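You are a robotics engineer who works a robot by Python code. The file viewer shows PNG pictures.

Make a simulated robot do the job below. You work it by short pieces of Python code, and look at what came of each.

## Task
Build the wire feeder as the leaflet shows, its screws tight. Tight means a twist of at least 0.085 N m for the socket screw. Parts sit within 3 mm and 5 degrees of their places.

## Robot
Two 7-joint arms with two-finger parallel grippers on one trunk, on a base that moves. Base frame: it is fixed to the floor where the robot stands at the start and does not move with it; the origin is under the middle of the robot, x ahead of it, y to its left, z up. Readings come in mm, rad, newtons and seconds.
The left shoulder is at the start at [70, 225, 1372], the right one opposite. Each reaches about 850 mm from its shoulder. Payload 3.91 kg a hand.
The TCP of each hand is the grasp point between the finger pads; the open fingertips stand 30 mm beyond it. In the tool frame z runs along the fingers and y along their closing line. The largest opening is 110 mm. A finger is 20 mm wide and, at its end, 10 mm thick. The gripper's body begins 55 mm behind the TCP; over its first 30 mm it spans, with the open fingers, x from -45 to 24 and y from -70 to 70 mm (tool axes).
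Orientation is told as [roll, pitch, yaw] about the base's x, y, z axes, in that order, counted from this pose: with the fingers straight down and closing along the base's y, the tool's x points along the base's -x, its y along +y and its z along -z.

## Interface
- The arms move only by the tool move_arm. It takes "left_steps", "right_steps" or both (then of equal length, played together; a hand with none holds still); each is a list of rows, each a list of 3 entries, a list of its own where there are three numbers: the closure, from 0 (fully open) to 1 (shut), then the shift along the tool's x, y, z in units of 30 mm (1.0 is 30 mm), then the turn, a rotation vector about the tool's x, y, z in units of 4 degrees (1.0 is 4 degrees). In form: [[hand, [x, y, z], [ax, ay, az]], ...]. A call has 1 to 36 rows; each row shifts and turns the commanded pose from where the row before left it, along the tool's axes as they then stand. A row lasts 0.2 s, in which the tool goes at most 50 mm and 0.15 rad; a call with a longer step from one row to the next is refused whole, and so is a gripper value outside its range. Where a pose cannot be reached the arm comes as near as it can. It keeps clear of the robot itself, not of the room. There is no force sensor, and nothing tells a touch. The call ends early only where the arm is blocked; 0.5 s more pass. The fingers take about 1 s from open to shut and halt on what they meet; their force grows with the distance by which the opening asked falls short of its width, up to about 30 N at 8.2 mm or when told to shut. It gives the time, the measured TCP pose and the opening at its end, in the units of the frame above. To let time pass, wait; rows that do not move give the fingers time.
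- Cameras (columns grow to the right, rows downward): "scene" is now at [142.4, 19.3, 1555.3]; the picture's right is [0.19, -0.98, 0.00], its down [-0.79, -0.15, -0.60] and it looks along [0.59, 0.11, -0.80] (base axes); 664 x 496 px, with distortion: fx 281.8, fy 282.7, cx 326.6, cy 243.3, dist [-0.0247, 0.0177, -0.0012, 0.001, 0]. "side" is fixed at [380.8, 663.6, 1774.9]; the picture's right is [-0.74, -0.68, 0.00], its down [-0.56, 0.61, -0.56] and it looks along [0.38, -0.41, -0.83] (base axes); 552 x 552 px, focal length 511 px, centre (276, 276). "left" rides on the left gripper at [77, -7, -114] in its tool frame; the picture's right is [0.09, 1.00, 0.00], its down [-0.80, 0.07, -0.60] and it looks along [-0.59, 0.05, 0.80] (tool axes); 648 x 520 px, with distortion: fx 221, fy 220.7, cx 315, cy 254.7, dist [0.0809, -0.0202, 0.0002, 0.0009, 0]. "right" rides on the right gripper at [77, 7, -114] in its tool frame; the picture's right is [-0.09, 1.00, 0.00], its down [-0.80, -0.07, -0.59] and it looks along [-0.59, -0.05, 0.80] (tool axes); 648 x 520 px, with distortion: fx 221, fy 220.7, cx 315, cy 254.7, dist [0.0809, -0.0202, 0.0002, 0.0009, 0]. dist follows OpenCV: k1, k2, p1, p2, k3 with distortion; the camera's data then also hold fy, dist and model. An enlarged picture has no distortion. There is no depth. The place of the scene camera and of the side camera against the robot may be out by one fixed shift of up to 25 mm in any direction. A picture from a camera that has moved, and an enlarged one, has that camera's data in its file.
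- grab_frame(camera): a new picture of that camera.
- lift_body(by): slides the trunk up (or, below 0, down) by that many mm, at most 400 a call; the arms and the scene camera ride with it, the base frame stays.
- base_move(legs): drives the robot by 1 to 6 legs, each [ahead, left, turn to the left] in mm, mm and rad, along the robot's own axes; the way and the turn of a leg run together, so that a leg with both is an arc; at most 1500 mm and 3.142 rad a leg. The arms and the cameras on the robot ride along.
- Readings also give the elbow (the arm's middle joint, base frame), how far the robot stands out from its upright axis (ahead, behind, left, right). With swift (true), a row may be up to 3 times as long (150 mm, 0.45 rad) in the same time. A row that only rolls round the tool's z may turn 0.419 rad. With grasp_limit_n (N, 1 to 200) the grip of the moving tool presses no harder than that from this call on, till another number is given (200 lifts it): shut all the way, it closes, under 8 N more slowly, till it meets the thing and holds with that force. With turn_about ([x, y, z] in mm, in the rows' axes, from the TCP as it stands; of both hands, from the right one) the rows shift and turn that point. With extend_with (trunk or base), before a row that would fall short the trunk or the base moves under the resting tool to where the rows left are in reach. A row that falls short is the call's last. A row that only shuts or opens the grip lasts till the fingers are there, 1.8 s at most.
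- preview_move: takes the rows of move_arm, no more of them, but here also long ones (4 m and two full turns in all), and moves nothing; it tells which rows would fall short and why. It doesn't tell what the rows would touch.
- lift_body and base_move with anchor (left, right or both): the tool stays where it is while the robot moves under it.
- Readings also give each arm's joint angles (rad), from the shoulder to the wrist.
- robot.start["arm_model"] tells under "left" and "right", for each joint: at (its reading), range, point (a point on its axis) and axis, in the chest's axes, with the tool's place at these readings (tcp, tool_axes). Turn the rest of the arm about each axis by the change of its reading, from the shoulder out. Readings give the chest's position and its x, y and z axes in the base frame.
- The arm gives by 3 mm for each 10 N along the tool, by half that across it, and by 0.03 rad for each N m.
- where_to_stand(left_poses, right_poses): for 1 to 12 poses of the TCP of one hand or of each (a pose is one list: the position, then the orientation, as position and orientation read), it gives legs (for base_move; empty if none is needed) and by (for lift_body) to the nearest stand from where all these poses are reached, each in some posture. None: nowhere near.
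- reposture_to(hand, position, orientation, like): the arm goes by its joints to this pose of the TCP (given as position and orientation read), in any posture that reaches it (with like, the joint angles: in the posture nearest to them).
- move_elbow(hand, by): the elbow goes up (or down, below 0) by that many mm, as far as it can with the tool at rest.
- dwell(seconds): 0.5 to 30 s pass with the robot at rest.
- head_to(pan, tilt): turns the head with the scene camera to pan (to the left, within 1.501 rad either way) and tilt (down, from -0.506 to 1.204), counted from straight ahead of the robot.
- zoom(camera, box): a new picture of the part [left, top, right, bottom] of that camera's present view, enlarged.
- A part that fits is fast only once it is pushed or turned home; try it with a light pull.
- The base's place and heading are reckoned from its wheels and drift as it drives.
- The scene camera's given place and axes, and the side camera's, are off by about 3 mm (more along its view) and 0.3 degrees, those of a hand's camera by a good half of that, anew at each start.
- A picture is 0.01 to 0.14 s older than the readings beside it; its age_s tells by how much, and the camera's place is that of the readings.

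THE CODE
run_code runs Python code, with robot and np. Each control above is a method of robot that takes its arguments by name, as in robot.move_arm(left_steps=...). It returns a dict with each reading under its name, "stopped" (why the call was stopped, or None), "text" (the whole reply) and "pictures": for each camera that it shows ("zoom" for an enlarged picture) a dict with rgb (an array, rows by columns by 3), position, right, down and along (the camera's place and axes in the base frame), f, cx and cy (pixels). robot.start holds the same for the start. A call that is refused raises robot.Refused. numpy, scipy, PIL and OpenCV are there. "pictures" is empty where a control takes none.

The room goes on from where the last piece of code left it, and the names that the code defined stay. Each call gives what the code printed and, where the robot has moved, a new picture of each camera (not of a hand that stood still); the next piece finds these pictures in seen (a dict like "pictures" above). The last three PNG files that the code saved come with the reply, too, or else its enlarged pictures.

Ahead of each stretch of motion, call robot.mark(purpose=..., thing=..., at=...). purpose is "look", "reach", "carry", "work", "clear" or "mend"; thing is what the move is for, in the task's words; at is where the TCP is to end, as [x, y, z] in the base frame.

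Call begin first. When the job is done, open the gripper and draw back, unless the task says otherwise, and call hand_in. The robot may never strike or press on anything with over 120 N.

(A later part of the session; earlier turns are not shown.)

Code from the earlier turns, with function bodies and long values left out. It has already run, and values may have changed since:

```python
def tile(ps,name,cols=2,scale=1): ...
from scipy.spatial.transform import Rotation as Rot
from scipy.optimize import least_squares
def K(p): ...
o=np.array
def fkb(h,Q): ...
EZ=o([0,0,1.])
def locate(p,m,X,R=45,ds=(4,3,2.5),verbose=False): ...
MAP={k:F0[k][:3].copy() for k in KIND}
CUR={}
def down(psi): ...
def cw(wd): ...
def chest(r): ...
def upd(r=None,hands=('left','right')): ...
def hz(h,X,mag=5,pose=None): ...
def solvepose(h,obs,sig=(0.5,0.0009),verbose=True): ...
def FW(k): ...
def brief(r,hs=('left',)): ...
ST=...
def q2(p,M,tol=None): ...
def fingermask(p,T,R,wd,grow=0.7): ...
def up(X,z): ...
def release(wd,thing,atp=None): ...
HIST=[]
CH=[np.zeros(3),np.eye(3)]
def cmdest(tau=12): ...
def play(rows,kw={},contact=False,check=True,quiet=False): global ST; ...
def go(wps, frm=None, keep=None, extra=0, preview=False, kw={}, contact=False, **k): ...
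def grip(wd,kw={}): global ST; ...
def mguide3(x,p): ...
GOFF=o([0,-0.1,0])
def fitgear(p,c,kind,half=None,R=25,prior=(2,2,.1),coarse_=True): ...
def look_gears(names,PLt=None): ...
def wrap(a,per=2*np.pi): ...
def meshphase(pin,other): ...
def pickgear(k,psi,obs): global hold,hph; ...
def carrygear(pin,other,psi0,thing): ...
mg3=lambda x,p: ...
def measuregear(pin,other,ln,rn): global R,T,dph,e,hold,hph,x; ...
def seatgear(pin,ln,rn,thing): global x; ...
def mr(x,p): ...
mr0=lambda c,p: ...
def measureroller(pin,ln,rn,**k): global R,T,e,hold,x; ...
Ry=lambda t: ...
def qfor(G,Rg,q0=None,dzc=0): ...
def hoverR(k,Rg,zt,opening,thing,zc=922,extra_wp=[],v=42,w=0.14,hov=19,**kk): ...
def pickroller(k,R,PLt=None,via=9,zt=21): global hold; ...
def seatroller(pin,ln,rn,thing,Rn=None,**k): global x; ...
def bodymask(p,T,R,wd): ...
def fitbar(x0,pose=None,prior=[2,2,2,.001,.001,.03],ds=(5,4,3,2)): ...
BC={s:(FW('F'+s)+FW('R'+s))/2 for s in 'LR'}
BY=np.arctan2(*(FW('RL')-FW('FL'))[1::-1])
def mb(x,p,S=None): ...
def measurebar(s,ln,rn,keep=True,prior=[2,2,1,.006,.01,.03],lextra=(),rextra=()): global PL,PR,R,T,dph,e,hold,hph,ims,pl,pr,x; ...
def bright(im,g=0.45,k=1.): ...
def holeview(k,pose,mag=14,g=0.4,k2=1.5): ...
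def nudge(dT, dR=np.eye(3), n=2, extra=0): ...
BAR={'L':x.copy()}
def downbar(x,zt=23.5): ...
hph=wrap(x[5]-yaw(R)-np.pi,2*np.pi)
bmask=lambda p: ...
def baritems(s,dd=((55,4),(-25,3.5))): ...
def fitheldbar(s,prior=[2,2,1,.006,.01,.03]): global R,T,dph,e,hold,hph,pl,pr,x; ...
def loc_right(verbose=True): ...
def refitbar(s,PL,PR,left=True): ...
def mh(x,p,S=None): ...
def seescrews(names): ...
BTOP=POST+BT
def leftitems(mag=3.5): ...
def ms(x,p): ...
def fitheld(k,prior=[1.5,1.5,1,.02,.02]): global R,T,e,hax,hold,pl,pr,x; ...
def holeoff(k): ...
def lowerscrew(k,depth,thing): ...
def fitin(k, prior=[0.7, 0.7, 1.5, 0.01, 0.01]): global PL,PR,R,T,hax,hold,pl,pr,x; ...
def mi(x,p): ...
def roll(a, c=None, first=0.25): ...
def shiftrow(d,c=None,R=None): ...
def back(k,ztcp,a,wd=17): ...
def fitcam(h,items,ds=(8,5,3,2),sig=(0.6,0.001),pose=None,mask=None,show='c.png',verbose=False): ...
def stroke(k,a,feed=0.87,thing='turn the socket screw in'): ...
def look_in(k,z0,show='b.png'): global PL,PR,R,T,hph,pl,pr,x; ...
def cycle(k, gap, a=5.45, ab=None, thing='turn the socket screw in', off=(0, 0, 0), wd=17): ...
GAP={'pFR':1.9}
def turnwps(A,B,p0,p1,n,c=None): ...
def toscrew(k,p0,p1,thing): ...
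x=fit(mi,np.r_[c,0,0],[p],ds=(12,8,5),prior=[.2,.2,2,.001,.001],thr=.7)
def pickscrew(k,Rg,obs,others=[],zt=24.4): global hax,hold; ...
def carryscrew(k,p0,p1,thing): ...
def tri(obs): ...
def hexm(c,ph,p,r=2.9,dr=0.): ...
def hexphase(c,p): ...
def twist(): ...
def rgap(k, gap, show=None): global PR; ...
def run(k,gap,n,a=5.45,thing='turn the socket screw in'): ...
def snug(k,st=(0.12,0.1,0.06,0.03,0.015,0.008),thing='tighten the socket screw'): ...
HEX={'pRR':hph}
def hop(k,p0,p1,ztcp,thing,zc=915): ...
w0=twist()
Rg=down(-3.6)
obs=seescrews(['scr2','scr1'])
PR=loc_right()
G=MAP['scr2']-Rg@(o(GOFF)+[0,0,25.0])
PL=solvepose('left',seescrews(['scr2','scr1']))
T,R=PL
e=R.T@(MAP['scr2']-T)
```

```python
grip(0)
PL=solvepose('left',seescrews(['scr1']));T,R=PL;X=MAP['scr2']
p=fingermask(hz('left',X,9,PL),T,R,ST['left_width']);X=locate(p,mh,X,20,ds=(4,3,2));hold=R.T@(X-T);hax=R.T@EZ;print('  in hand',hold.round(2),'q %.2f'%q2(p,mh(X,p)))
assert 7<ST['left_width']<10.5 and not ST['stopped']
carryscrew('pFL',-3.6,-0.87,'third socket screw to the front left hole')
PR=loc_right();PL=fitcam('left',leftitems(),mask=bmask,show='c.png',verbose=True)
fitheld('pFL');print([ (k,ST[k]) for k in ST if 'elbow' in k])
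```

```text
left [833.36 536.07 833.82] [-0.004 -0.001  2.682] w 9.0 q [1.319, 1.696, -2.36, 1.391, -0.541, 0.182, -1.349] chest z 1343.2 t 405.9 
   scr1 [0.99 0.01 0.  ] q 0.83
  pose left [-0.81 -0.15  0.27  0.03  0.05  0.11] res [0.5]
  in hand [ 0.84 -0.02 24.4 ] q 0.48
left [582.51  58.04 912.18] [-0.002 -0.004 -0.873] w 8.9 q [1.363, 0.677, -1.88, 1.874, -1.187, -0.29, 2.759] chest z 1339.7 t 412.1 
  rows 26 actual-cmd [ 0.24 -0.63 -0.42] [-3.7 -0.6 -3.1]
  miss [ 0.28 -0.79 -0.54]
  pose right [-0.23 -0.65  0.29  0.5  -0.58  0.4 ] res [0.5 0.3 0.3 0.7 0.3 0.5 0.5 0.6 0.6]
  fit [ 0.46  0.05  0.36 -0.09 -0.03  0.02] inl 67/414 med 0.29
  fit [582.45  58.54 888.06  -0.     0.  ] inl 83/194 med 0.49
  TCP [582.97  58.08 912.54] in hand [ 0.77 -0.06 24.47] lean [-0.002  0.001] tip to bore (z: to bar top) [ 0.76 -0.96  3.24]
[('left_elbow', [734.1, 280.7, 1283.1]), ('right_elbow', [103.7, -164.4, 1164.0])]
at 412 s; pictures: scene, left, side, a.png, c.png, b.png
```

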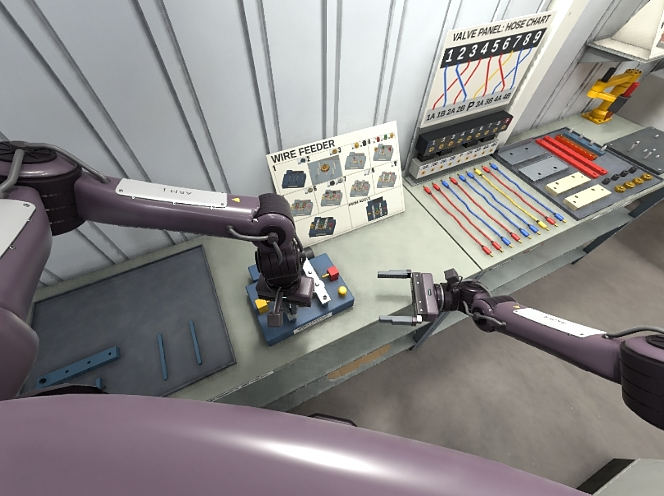

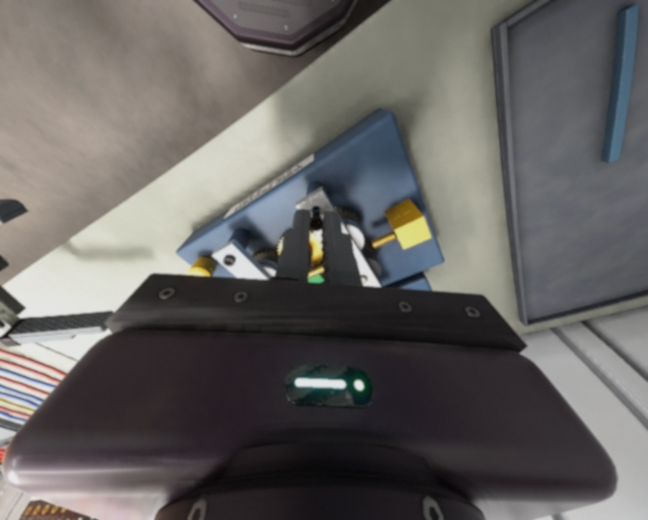

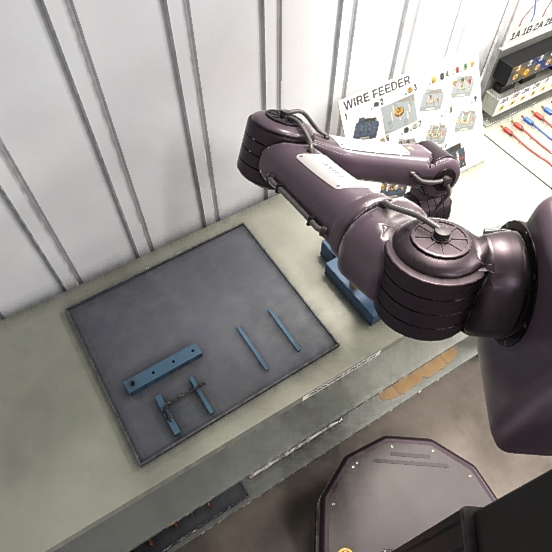

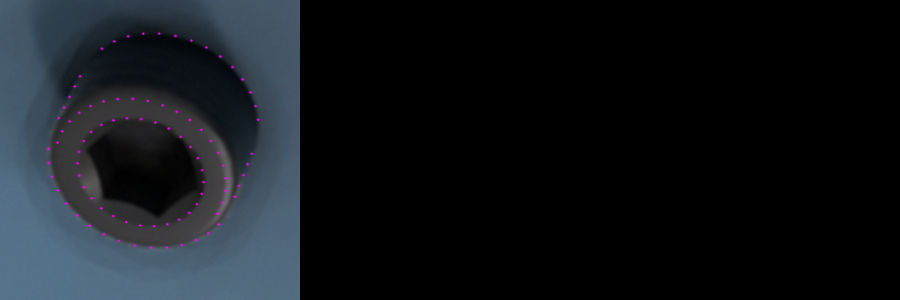

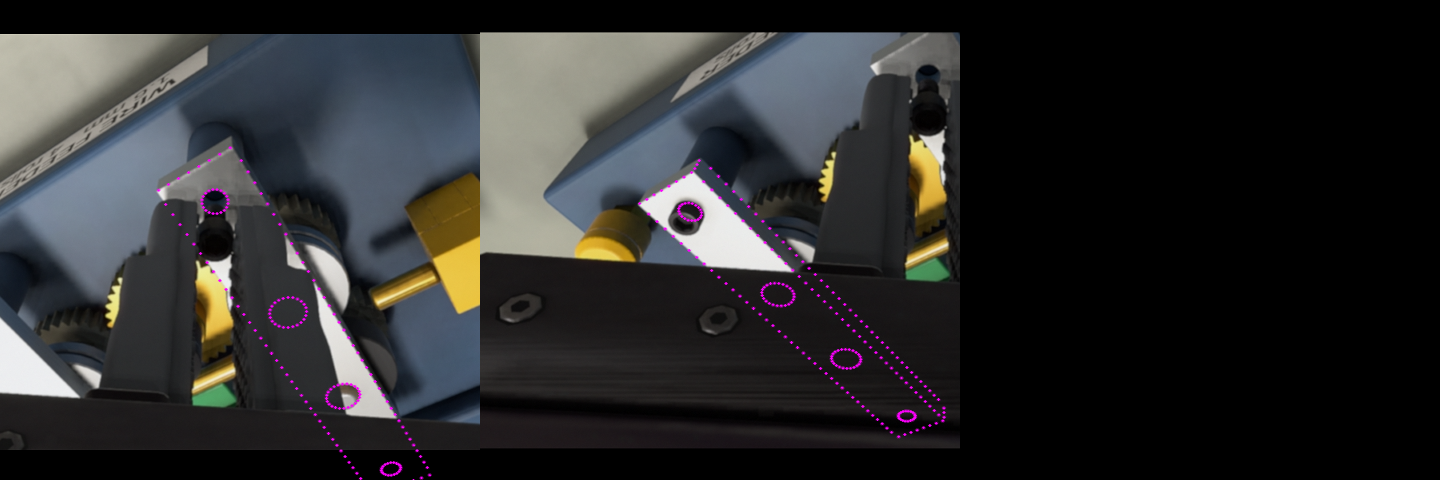

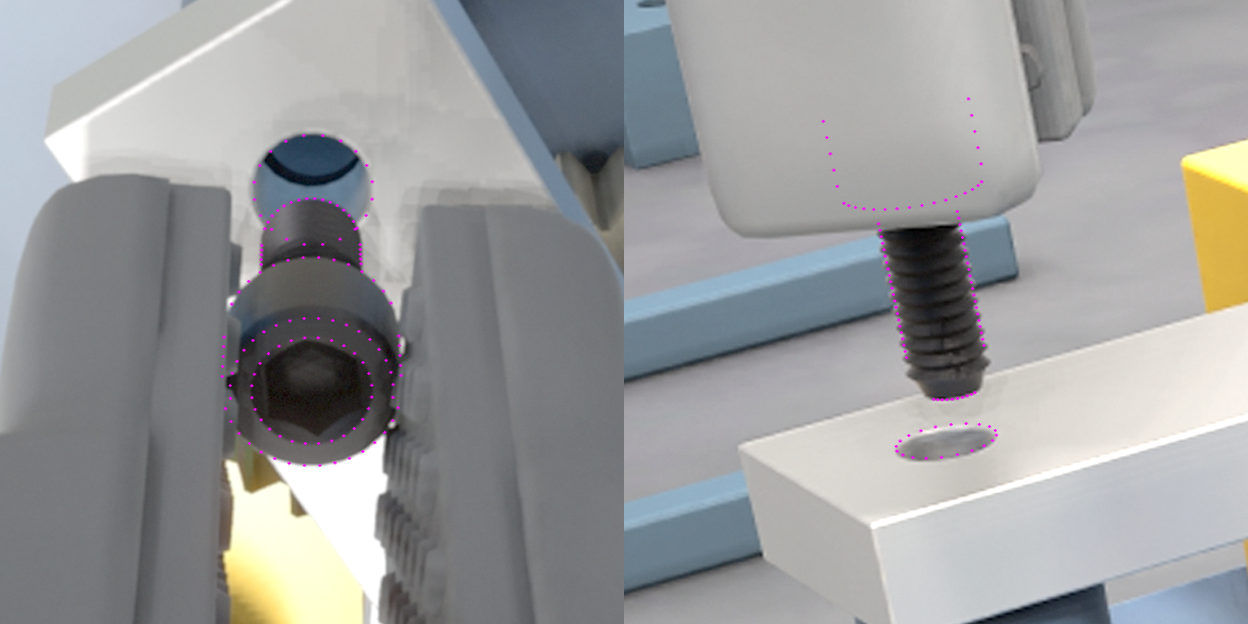

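```python
lowerscrew('pFL',1.3,'third socket screw into the front left hole')
look_in('pFL',BTOP+6+5.0,'a.png');h0=hph
g=x[2]-6-BTOP;assert 4<g<6,g
SLOW=[[1.,[0,0,0],[0,0,float(np.degrees(s)/4)]] for s in (0.12,0.1,0.06,0.03,0.015,0.008)]
C=cmdest()[0];robot.mark(purpose='work',thing='turn the third socket screw in',at=up(FW('pFL'),T[2]-0.87).tolist())
play(shiftrow(up(FW('pFL'),C[2]-0.4)-C)+roll(5.3)+SLOW,contact=True)
gap=5-0.9;look_in('pFL',BTOP+6+gap);print('slip mod 60: %.1f'%np.degrees(wrap(hph-(h0-5.633),np.pi/3)),'wrist lag %.1f mrad'%twist());print([ (k,ST[k]) for k in ST if 'elbow' in k])
```

```text
left [582.17  57.9  900.86] [ 0.004  0.003 -0.873] w 8.9 q [1.34, 0.661, -1.888, 1.845, -1.175, -0.298, 2.747] chest z 1339.8 t 413.3 
  rows 5 actual-cmd [ 0.36 -1.56  0.68] [ 2.5 -1.8 -2.4]
  miss [ 0.02 -1.14  0.87]
  TCP-bore [ 0.42 -1.03] cmd-bore [0.14 0.01] tips over bar 4.65 press 0.29 head in hand [ 0.94 -0.06 23.19] gap 5.47 hex 19.0 deg, to hand 9.0
left [582.1   58.74 899.89] [ 0.004 -0.002 -0.227] w 8.5 q [1.592, 0.538, -2.234, 1.871, -0.939, -0.168, -2.77] chest z 1342.0 t 417.8 
  rows 21 actual-cmd [ 0.44 -0.71  0.11] [ 0.6 -3.5 -6.7]
  TCP-bore [ 0.42 -0.08] cmd-bore [ 0. -0.] tips over bar 4.09 press 0.13 head in hand [ 0.48 -0.09 23.83] gap 4.26 hex -5.0 deg, to hand 8.0
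slip mod 60: -1.3 wrist lag -6.7 mrad
[('left_elbow', [724.4, 240.5, 1335.9]), ('right_elbow', [106.8, -165.7, 1166.3])]
at 418 s; pictures: scene, left, side, a.png, b.png
```

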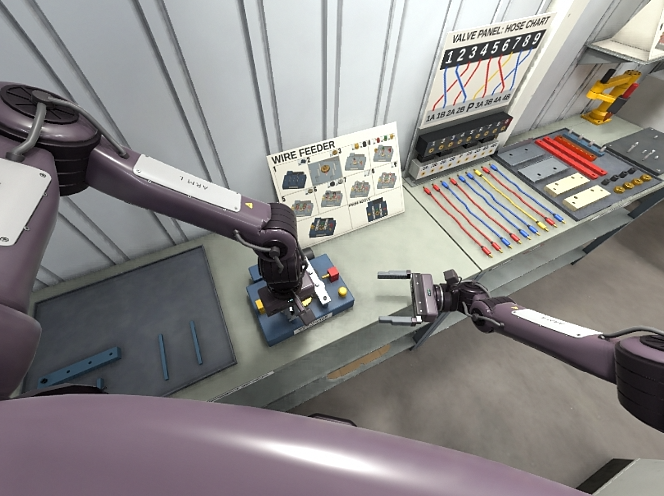

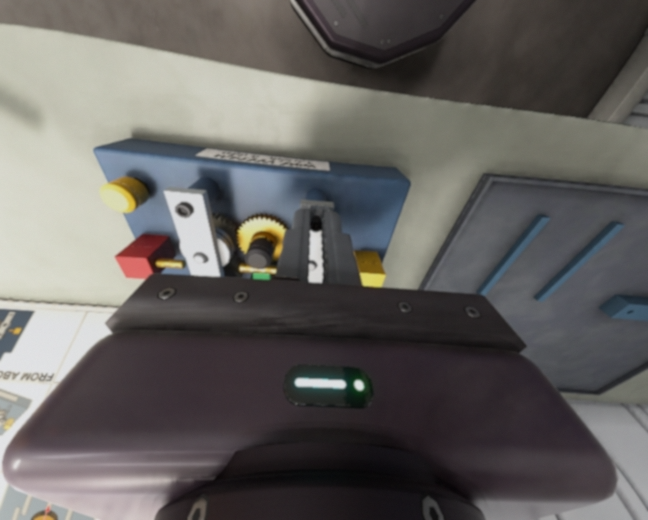

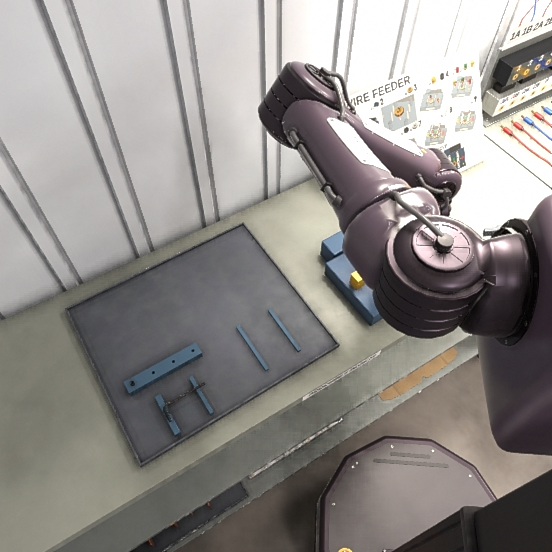

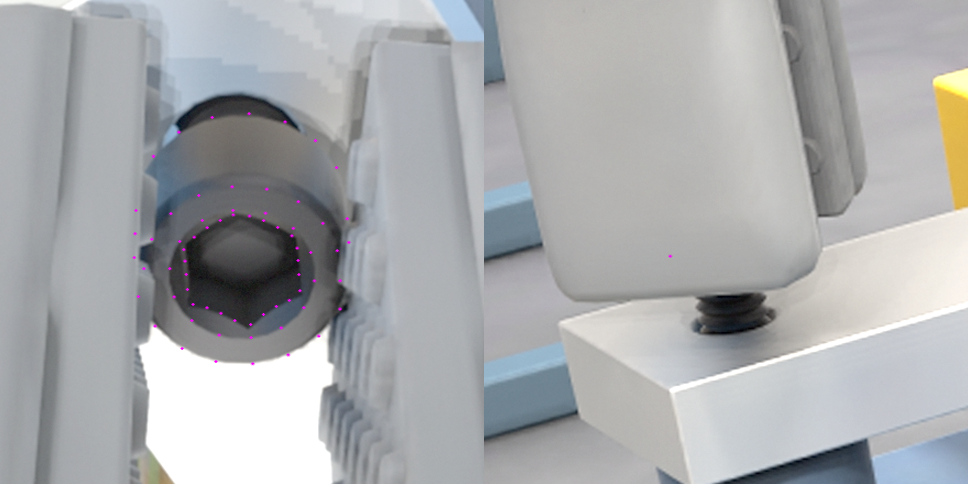

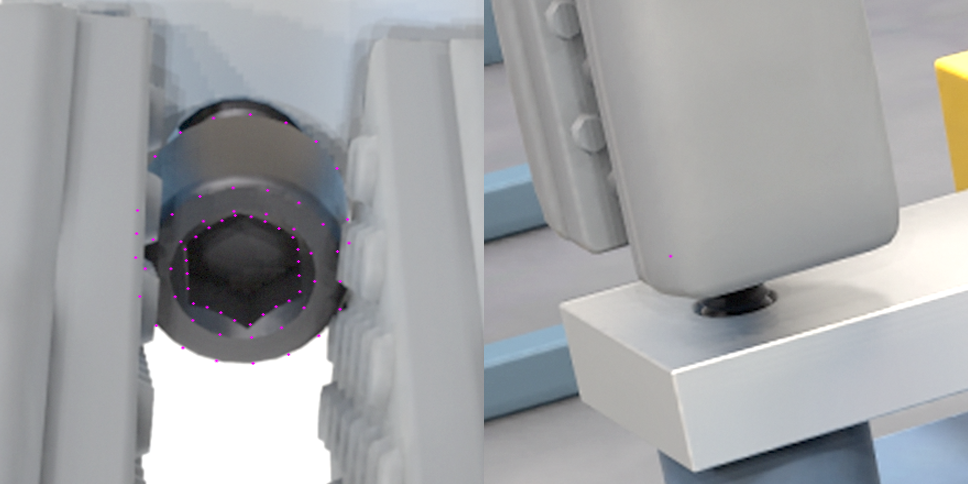

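```python
z0=T[2];zh0=(R.T@(x[:3]-T))[2];c0=cmdest()[0][2];robot.mark(purpose='work',thing='third socket screw: try the hold of the pads',at=T.tolist())
play([[1.,[0,0,1.5/30],[0,0,0]]]*6,contact=True)
look_in('pFL',BTOP+6+4.1);sl=z0-T[2];print('slid %.2f, force held %.1f N'%(sl,(9-sl)/0.3))
```

```text
left [581.05  58.68 897.31] [-0.    -0.002 -0.227] w 8.9 q [1.583, 0.536, -2.236, 1.859, -0.929, -0.168, -2.78] chest z 1342.2 t 419.1 
  rows 6 actual-cmd [-0.61 -0.8   6.53] [-3.3 -2.6 -6.4]
  TCP-bore [0.13 0.19] cmd-bore [-0.01  0.02] tips over bar 1.10 press 6.13 head in hand [ 0.16 -0.01 21.1 ] gap 4.00 hex -9.0 deg, to hand 4.0
slid 3.00, force held 20.0 N
at 419 s; pictures: scene, left, side, b.png
```

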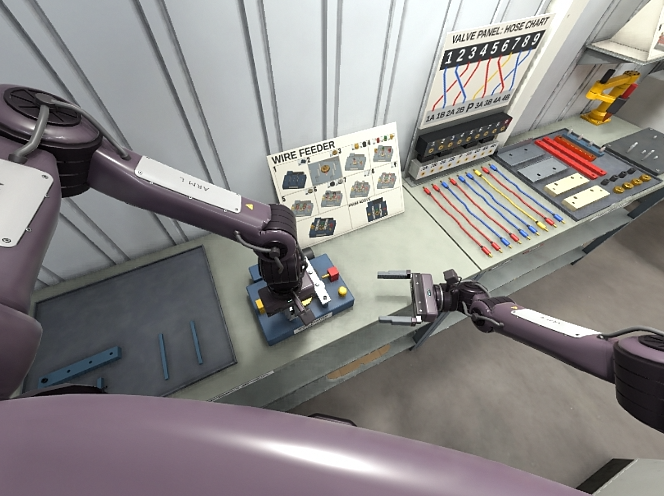

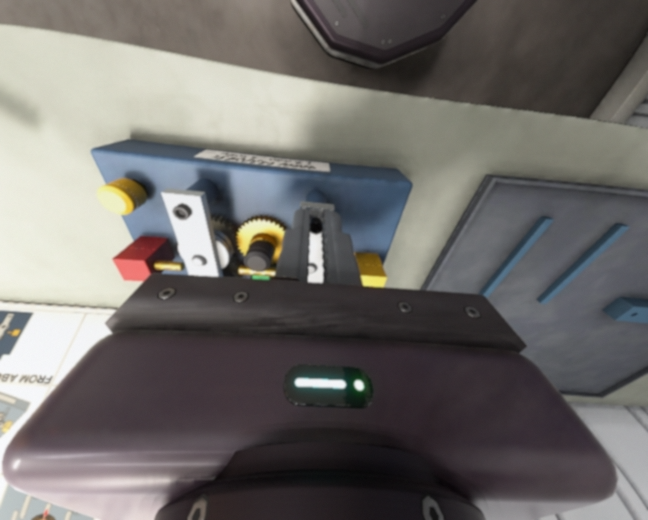

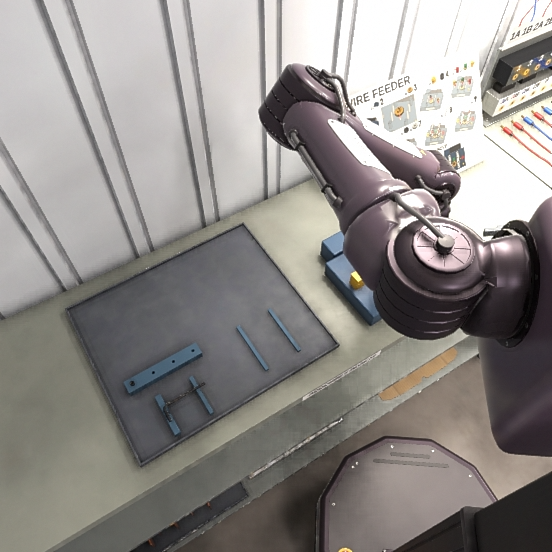

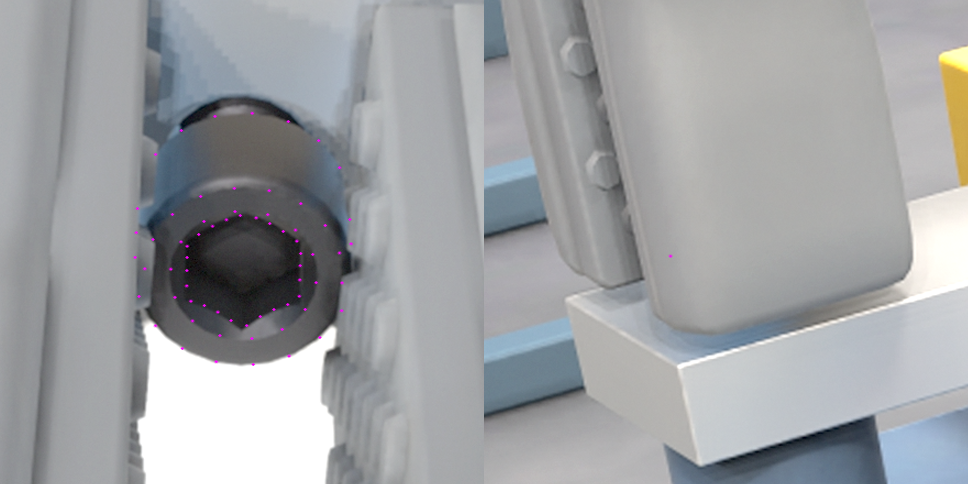

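```python
def cycle(k,gap,a=5.45,ab=None,thing='turn the socket screw in',off=(0,0,0),wd=17,lift=0):
    ab=a if ab is None else ab;feed=min(a/2/np.pi,gap);z1=max(BTOP+gap-feed+6+23.6,BTOP+31.0);C=cmdest()[0]+EZ*lift;c=float(cw(wd))
    tgt=up(FW(k),z1+feed)+o(off);robot.mark(purpose='work',thing=thing,at=up(tgt,z1).tolist())
    rows=([[1.,[0,0,-lift/60],[0,0,0]]]*2 if lift else [])+[[c,[0,0,0],[0,0,0]]]+(shiftrow(tgt-C,c) if np.linalg.norm(tgt-C)>0.35 else [])+roll(-ab,c)+[[1.,[0,0,0],[0,0,0]]]+([[1.,[0,0,feed/30],[0,0,0]]] if feed>0.2 else [])+roll(a,1.)
    return play(rows,contact=True)
h0=hph;cycle('pFL',4.1,5.45,5.633,thing='turn the third socket screw in',lift=6);gap=4.1-0.867
look_in('pFL',BTOP+6+gap);print('slip mod 60: %.1f'%np.degrees(wrap(hph-(h0-5.45),np.pi/3)))
gap=run('pFL',gap,2,thing='turn the third socket screw in')
```

```text
left [580.76  59.23 898.85] [-0.     0.001 -0.044] w 8.9 q [1.557, 0.557, -2.196, 1.866, -0.962, -0.187, -2.606] chest z 1341.3 t 427.8 
  rows 35 actual-cmd [-0.91 -0.22  0.19] [-2.7  0.  -6.7]
  TCP-bore [-0.62  0.41] cmd-bore [ 0.   -0.01] tips over bar 2.81 press -0.02 head in hand [-0.6  -0.04 23.16] gap 3.65 hex -16.0 deg, to hand -13.5
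slip mod 60: 5.3
left [581.44  58.92 898.58] [ 0.002 -0.005 -0.041] w 9.1 q [1.571, 0.541, -2.222, 1.864, -0.944, -0.183, -2.594] chest z 1344.2 t 435.4 
  rows 31 actual-cmd [-0.23 -0.53  0.79] [-0.8 -6.  -3.6]
  TCP-bore [-0.31  0.31] cmd-bore [ 0.   -0.01] tips over bar 2.32 press 0.35 head in hand [-0.16 -0.03 23.73] gap 2.59 hex -25.0 deg, to hand -22.6
counted gap 2.37 right camera: 2.62 (q 0.00) slip mod 60: 3.3 wrist lag -3.7 mrad
left [580.57  58.79 896.94] [ 0.002  0.002 -0.042] w 9.1 q [1.564, 0.545, -2.22, 1.859, -0.939, -0.18, -2.602] chest z 1345.1 t 443.3 
  rows 31 actual-cmd [-1.1  -0.66  0.02] [-0.8  1.2 -4.3]
  TCP-bore [-0.72  0.3 ] cmd-bore [ 0.   -0.01] tips over bar 1.15 press 0.05 head in hand [-0.75 -0.05 23.14] gap 2.00 hex 20.0 deg, to hand 22.4
counted gap 1.50 right camera: 1.75 (q 0.00) slip mod 60: -2.7 wrist lag -4.1 mrad
at 443 s; pictures: scene, left, side, b.png
```

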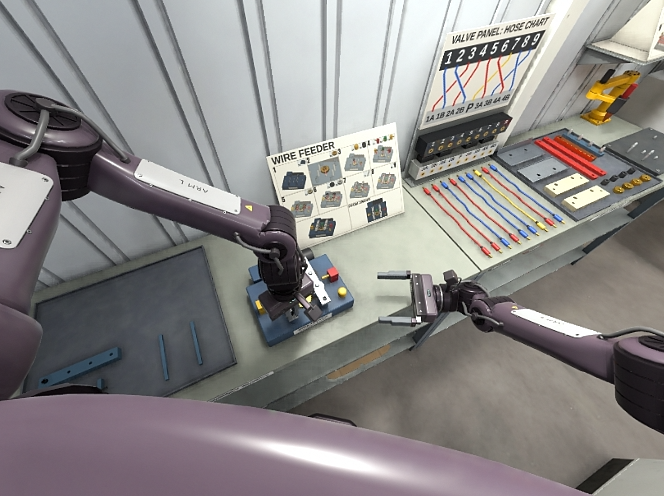

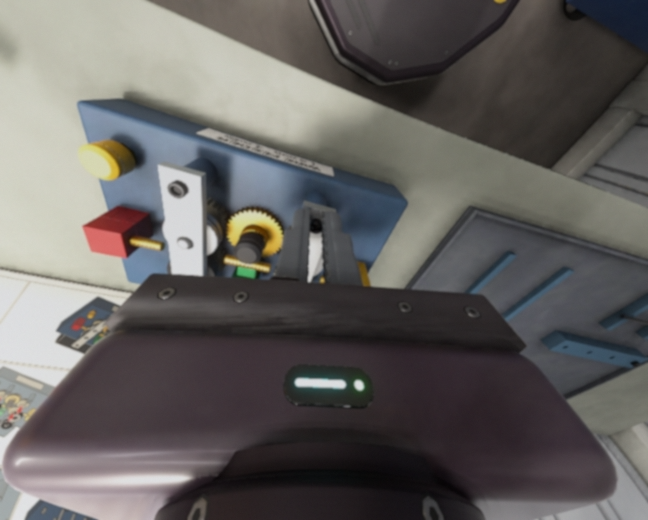

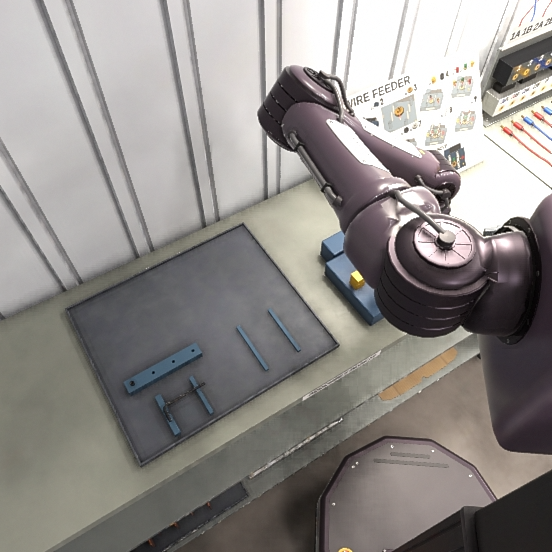

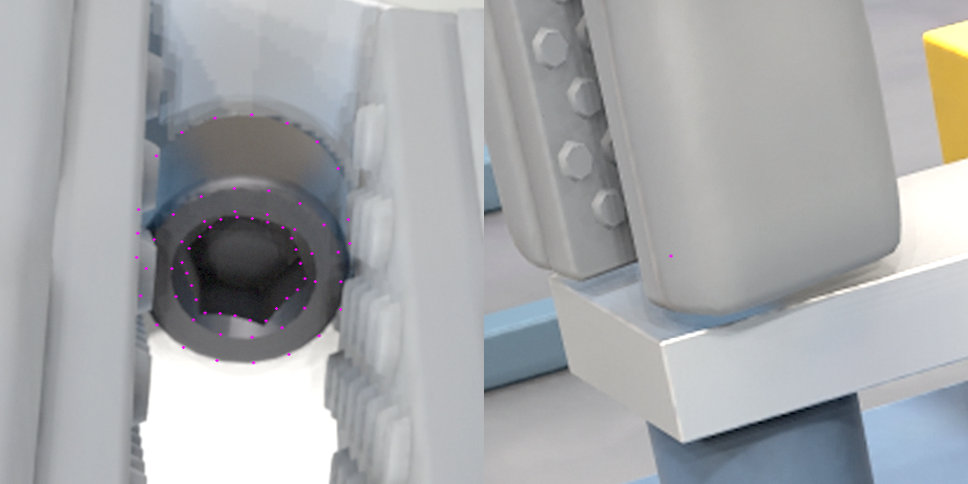

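```python
GAP['pFL']=1.5
release(20,'third socket screw')
def toscrew(k,p0,p1,thing,**kk):
    T,R=cmdest();G=MAP[k]-down(p1)@(o(GOFF)+[0,0,25]);robot.mark(purpose='reach',thing=thing,at=G.tolist())
    A=up(T,930);pa=p0+(p1-p0)*.06
    return go([(A,down(pa),None)]+turnwps(A,up(G,890),pa,p1,2,float(cw(20)))+[(G+EZ*15,None,None)],rad=[18,0,28],vend=6,v=42,w=0.145,**kk)
toscrew('scr1',-6.325,-2.5,'fourth socket screw');Rg=down(-2.5)
obs=seescrews(['scr1'])
T,R=CUR['left'];KEYPIC=[hz('left',o([752,527,800.]),2.5)];tile(KEYPIC,'b.png',1,scale=1.5)
```

```text
left [580.59  59.65 896.82] [ 0.004  0.003 -0.04 ] w 19.3 q [1.564, 0.545, -2.22, 1.857, -0.939, -0.178, -2.602] chest z 1345.1 t 444.2 
left [844.2  579.54 850.86] [-0.003  0.003 -2.502] w 19.3 q [1.644, 1.817, -2.519, 1.279, -0.71, 0.202, -0.471] chest z 1343.6 t 451.8 
  rows 32 actual-cmd [-0.24  0.26  0.64] [ 2.9 -0.4 -1.5]
  miss [-0.32  0.37  1.17]
   scr1 [-0.4   0.54  0.  ] q 1.00
at 452 s; pictures: scene, left, side, a.png, b.png
```

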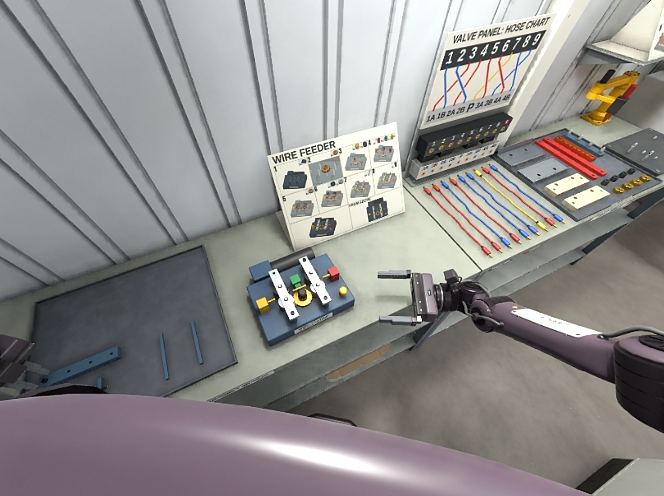

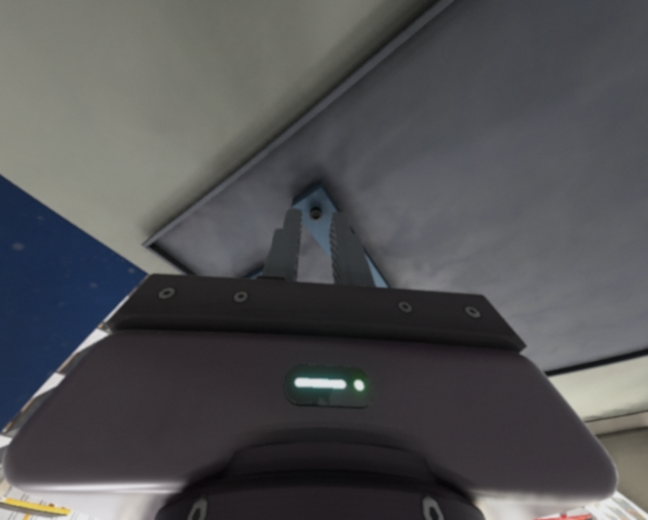

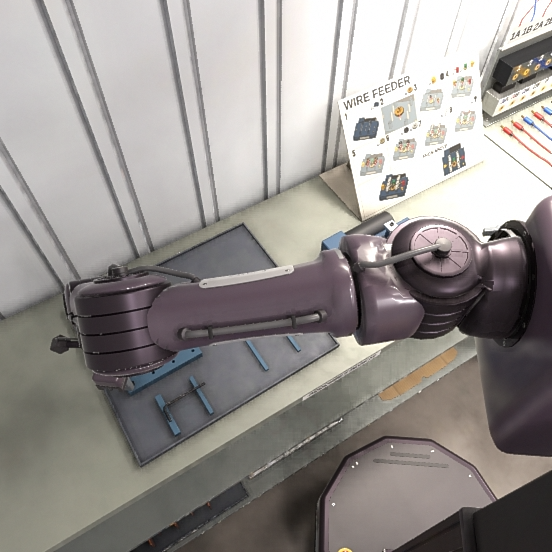

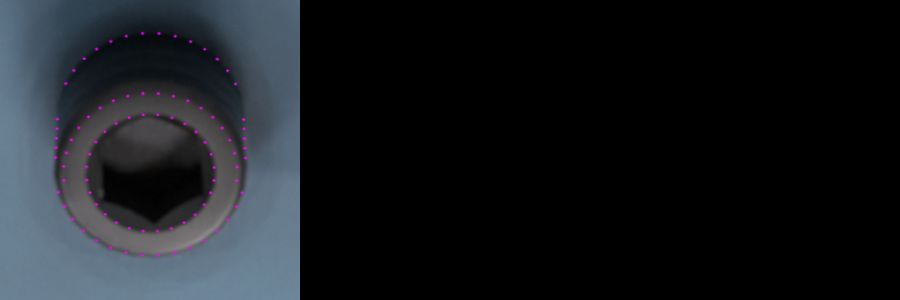

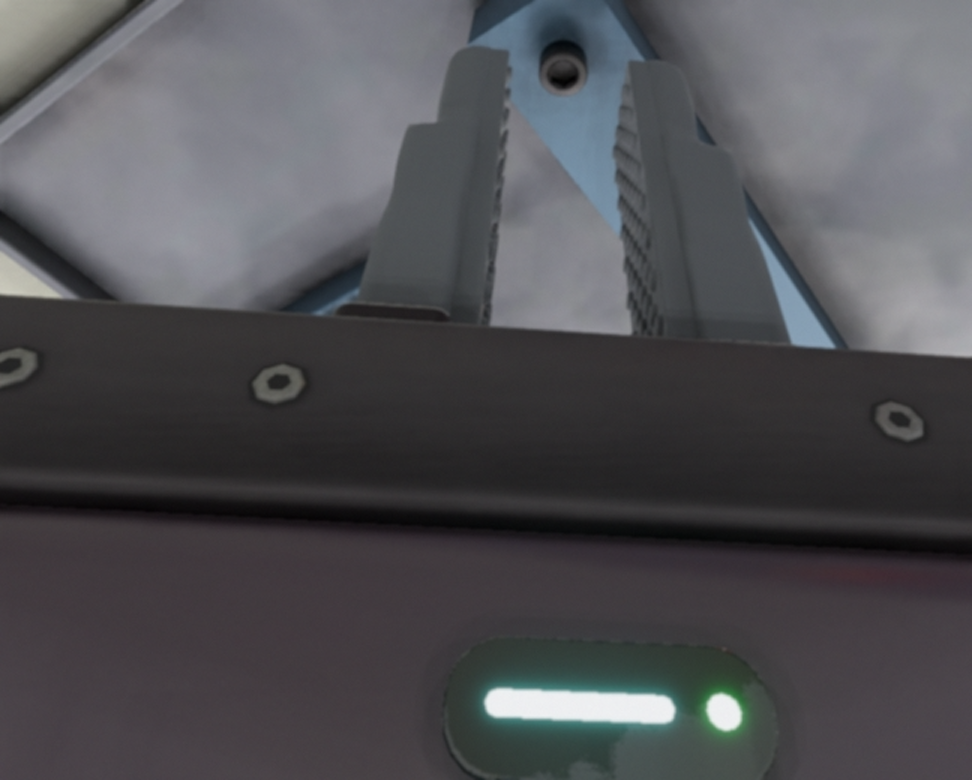

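```python
print(ST['left_elbow'])
robot.mark(purpose='reach',thing='fourth socket screw',at=(MAP['scr1']+EZ*25).tolist())
r=robot.move_elbow(hand='left',by=-70);upd(r);ST=r;brief(r);print(r['left_elbow'],CUR['left'][0]-cmdest()[0])
HIST.append([CH[0].copy(),CH[1].copy(),*CUR['left'],1.])
obs=seescrews(['scr1'])
```

```text
[640.7, 589.2, 1323.3]
left [844.5  579.71 850.7 ] [-0.003  0.003 -2.502] w 19.3 q [1.744, 1.845, -2.562, 1.264, -0.759, 0.175, -0.517] chest z 1344.0 t 452.8 
[633.3, 595.8, 1315.7] [0.056 0.426 0.479]
   scr1 [-0.37  0.44  0.  ] q 0.98
at 453 s; pictures: scene, side, a.png
```

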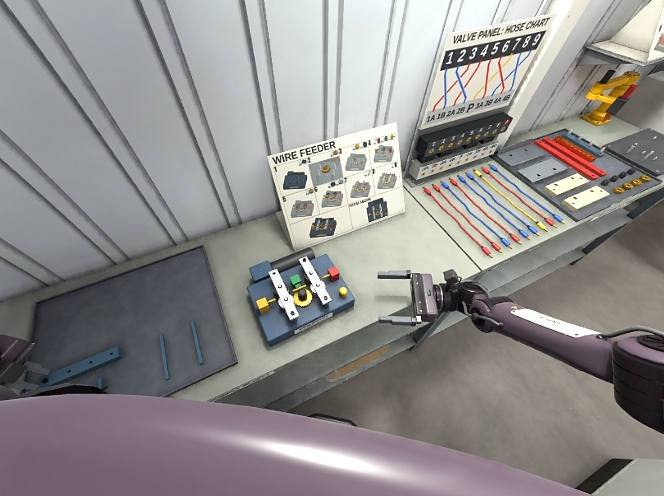

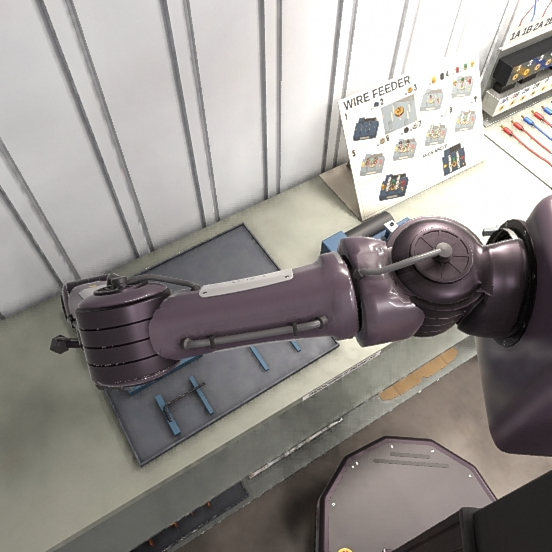

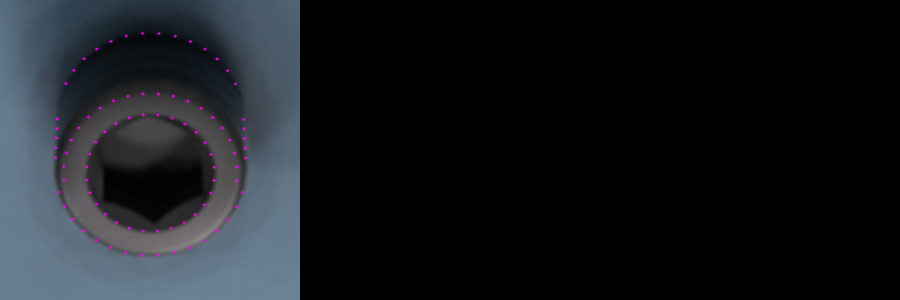

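```python
def swivel(G,Rg,q0,j3s):
    c,A=chest(ST);q=o(q0,float);out=[]
    for j3 in j3s:
        def rs(v):
            qq=np.r_[v[:2],j3,v[2:]];t,r,_,_=fkb('left',qq[None]);return np.r_[(t[0]-A.T@(G-c))/300,Rot.from_matrix(r[0]@(A.T@Rg).T).as_rotvec()]
        S=least_squares(rs,np.r_[q[:2],q[3:]]);q=np.r_[S.x[:2],j3,S.x[2:]];pts=fkb('left',q[None])[2][0];out.append((q.round(2),(A@pts[3]+c).round(0),round(np.linalg.norm(S.fun),4)))
    return out
for it in swivel(*CUR['left'],ST['left_joint angles'],np.arange(-2.56,-1.7,0.1)):print(it)
print()
for it in swivel(MAP['scr1']+EZ*25,Rg,ST['left_joint angles'],np.arange(-2.56,-1.7,0.1)):print(it)
```

```text
(array([ 1.69,  1.81, -2.56,  1.26, -0.72,  0.21, -0.47]), array([ 642.,  590., 1321.]), np.float64(0.0))
(array([ 1.49,  1.76, -2.46,  1.28, -0.62,  0.25, -0.39]), array([ 652.,  581., 1332.]), np.float64(0.0))
(array([ 1.33,  1.73, -2.36,  1.29, -0.57,  0.28, -0.34]), array([ 659.,  575., 1339.]), np.float64(0.0))
(array([ 1.19,  1.71, -2.26,  1.29, -0.53,  0.29, -0.31]), array([ 663.,  571., 1343.]), np.float64(0.0))
(array([ 1.05,  1.7 , -2.16,  1.3 , -0.49,  0.3 , -0.28]), array([ 666.,  568., 1346.]), np.float64(0.0))
(array([ 0.93,  1.69, -2.06,  1.3 , -0.47,  0.31, -0.25]), array([ 669.,  564., 1348.]), np.float64(0.0))
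(array([ 0.8 ,  1.69, -1.96,  1.31, -0.44,  0.32, -0.23]), array([ 672.,  562., 1350.]), np.float64(0.0))
(array([ 0.68,  1.68, -1.86,  1.31, -0.42,  0.33, -0.21]), array([ 674.,  559., 1352.]), np.float64(0.0))
(array([ 0.56,  1.68, -1.76,  1.31, -0.4 ,  0.33, -0.19]), array([ 676.,  556., 1354.]), np.float64(0.0))

(array([ 1.46,  1.68, -2.56,  1.25, -0.49,  0.3 , -0.3 ]), array([ 667.,  566., 1330.]), np.float64(0.0))
(array([ 1.33,  1.66, -2.46,  1.25, -0.46,  0.31, -0.27]), array([ 671.,  563., 1333.]), np.float64(0.0))
(array([ 1.2 ,  1.65, -2.36,  1.25, -0.44,  0.32, -0.24]), array([ 673.,  560., 1335.]), np.float64(0.0))
(array([ 1.08,  1.65, -2.26,  1.26, -0.42,  0.32, -0.23]), array([ 675.,  558., 1336.]), np.float64(0.0))
(array([ 0.97,  1.64, -2.16,  1.26, -0.4 ,  0.33, -0.21]), array([ 677.,  556., 1338.]), np.float64(0.0))
(array([ 0.85,  1.64, -2.06,  1.26, -0.39,  0.33, -0.2 ]), array([ 678.,  555., 1339.]), np.float64(0.0))
(array([ 0.74,  1.63, -1.96,  1.26, -0.37,  0.34, -0.19]), array([ 679.,  553., 1339.]), np.float64(0.0))
(array([ 0.63,  1.63, -1.86,  1.26, -0.36,  0.34, -0.18]), array([ 680.,  552., 1340.]), np.float64(0.0))
(array([ 0.52,  1.63, -1.76,  1.26, -0.35,  0.34, -0.17]), array([ 681.,  550., 1341.]), np.float64(0.0))
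at 453 s; pictures: none, as the robot has not moved
```

```python
robot.mark(purpose='mend',thing='free the arm joint over the fourth socket screw',at=CUR['left'][0].tolist())
r=robot.move_elbow(hand='left',by=26);upd(r);ST=r;brief(r);print(r['left_elbow'],CUR['left'][0]-cmdest()[0])
HIST.append([CH[0].copy(),CH[1].copy(),*CUR['left'],1.])
assert r['left_joint angles'][2]>-2.42
obs=seescrews(['scr1']);robot.mark(purpose='reach',thing='fourth socket screw',at=(MAP['scr1']+EZ*25).tolist())
pickscrew('scr1',Rg,obs,[],zt=25.0)
```

```text
left [844.27 579.32 850.73] [-0.003  0.002 -2.503] w 19.3 q [1.403, 1.744, -2.419, 1.29, -0.579, 0.264, -0.36] chest z 1346.6 t 454.1 
[654.4, 581.0, 1337.0] [-0.208 -0.06   0.321]
   scr1 [-0.12  0.5   0.  ] q 1.00
  pose left [ 0.14 -0.44  0.09 -0.06 -0.02 -0.  ] res [0.2]
left [844.43 578.26 833.97] [-0.003  0.002 -2.501] w 19.3 q [1.395, 1.676, -2.517, 1.257, -0.471, 0.297, -0.279] chest z 1346.5 t 455.2 
  rows 4 actual-cmd [-0.14 -0.91 -0.48] [ 3.7 -0.3 -2. ]
  miss [-0.07 -0.94 -0.72]
   scr1 [0.45 0.16 0.  ] q 0.90
  pose left [-0.35 -0.09  0.18 -0.01  0.03  0.  ] res [0.2]
  before closing [ 0.93 -0.58 24.46]
left [843.77 579.2  834.8 ] [-0.005  0.    -2.5  ] w 8.5 q [1.393, 1.676, -2.519, 1.257, -0.469, 0.298, -0.279] chest z 1346.5 t 456.2 
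  in hand [ 0.81  0.02 25.1 ] q 0.48
at 456 s; pictures: scene, left, side, a.png
```

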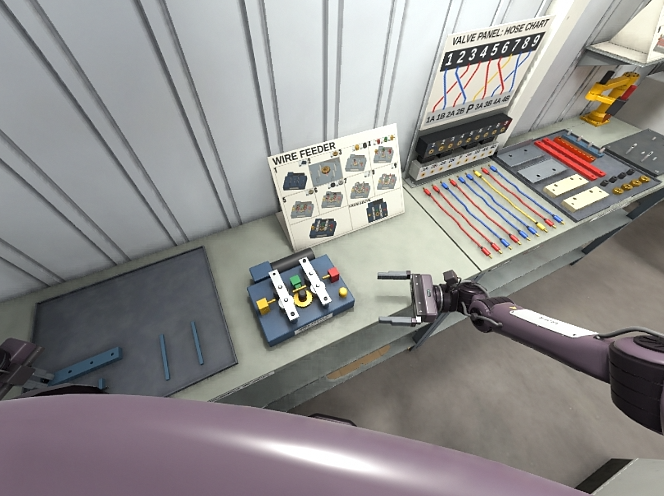

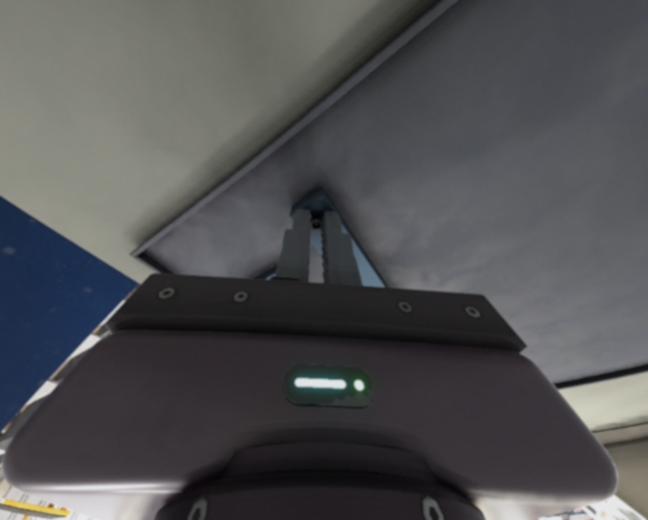

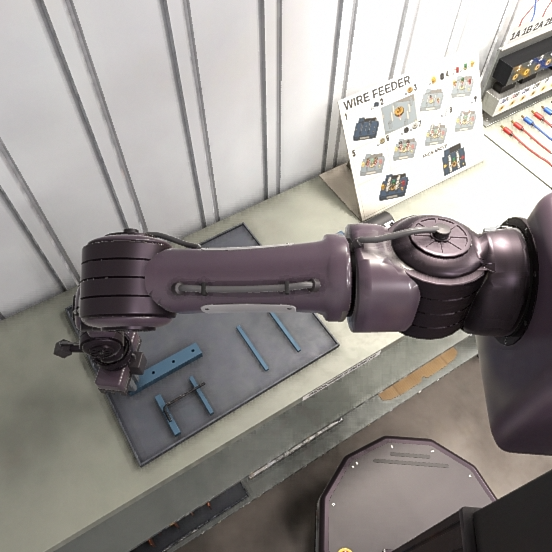

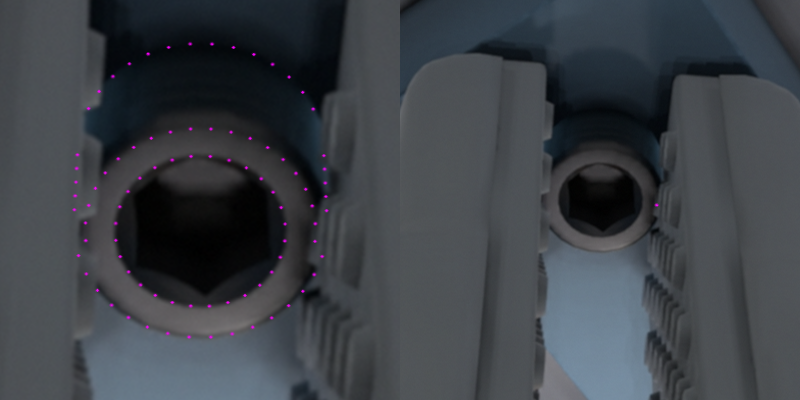

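```python
carryscrew('pRL',-2.5,-0.52,'fourth socket screw to the rear left hole')
PR=loc_right();PL=fitcam('left',leftitems(),mask=bmask,show='c.png',verbose=True)
fitheld('pRL');print([ (k,ST[k]) for k in ST if 'elbow' in k])
```

```text
left [707.75  28.98 913.26] [-0.002 -0.    -0.517] w 8.5 q [1.379, 0.728, -1.824, 1.525, -1.18, -0.127, 2.74] chest z 1339.7 t 461.6 
  rows 22 actual-cmd [ 0.42 -0.38 -0.16] [-1.6  0.6  1.9]
  miss [ 0.81 -0.52 -0.16]
  pose right [ 0.49 -0.51 -0.24 -0.02 -0.14  0.18] res [0.  0.5 0.5 0.1 0.1 0.3 0.4 0.2 0.7]
  fit [-0.38  0.49 -0.02  0.01  0.47  0.51] inl 229/644 med 0.26
  fit [706.36  29.94 888.71  -0.     0.  ] inl 92/194 med 0.50
  TCP [707.37  29.47 913.25] in hand [ 1.11 -0.04 24.53] lean [-0.002  0.003] tip to bore (z: to bar top) [ 0.06 -0.    3.89]
[('left_elbow', [736.3, 297.7, 1290.1]), ('right_elbow', [106.1, -166.7, 1165.4])]
at 462 s; pictures: scene, left, side, c.png, b.png
```

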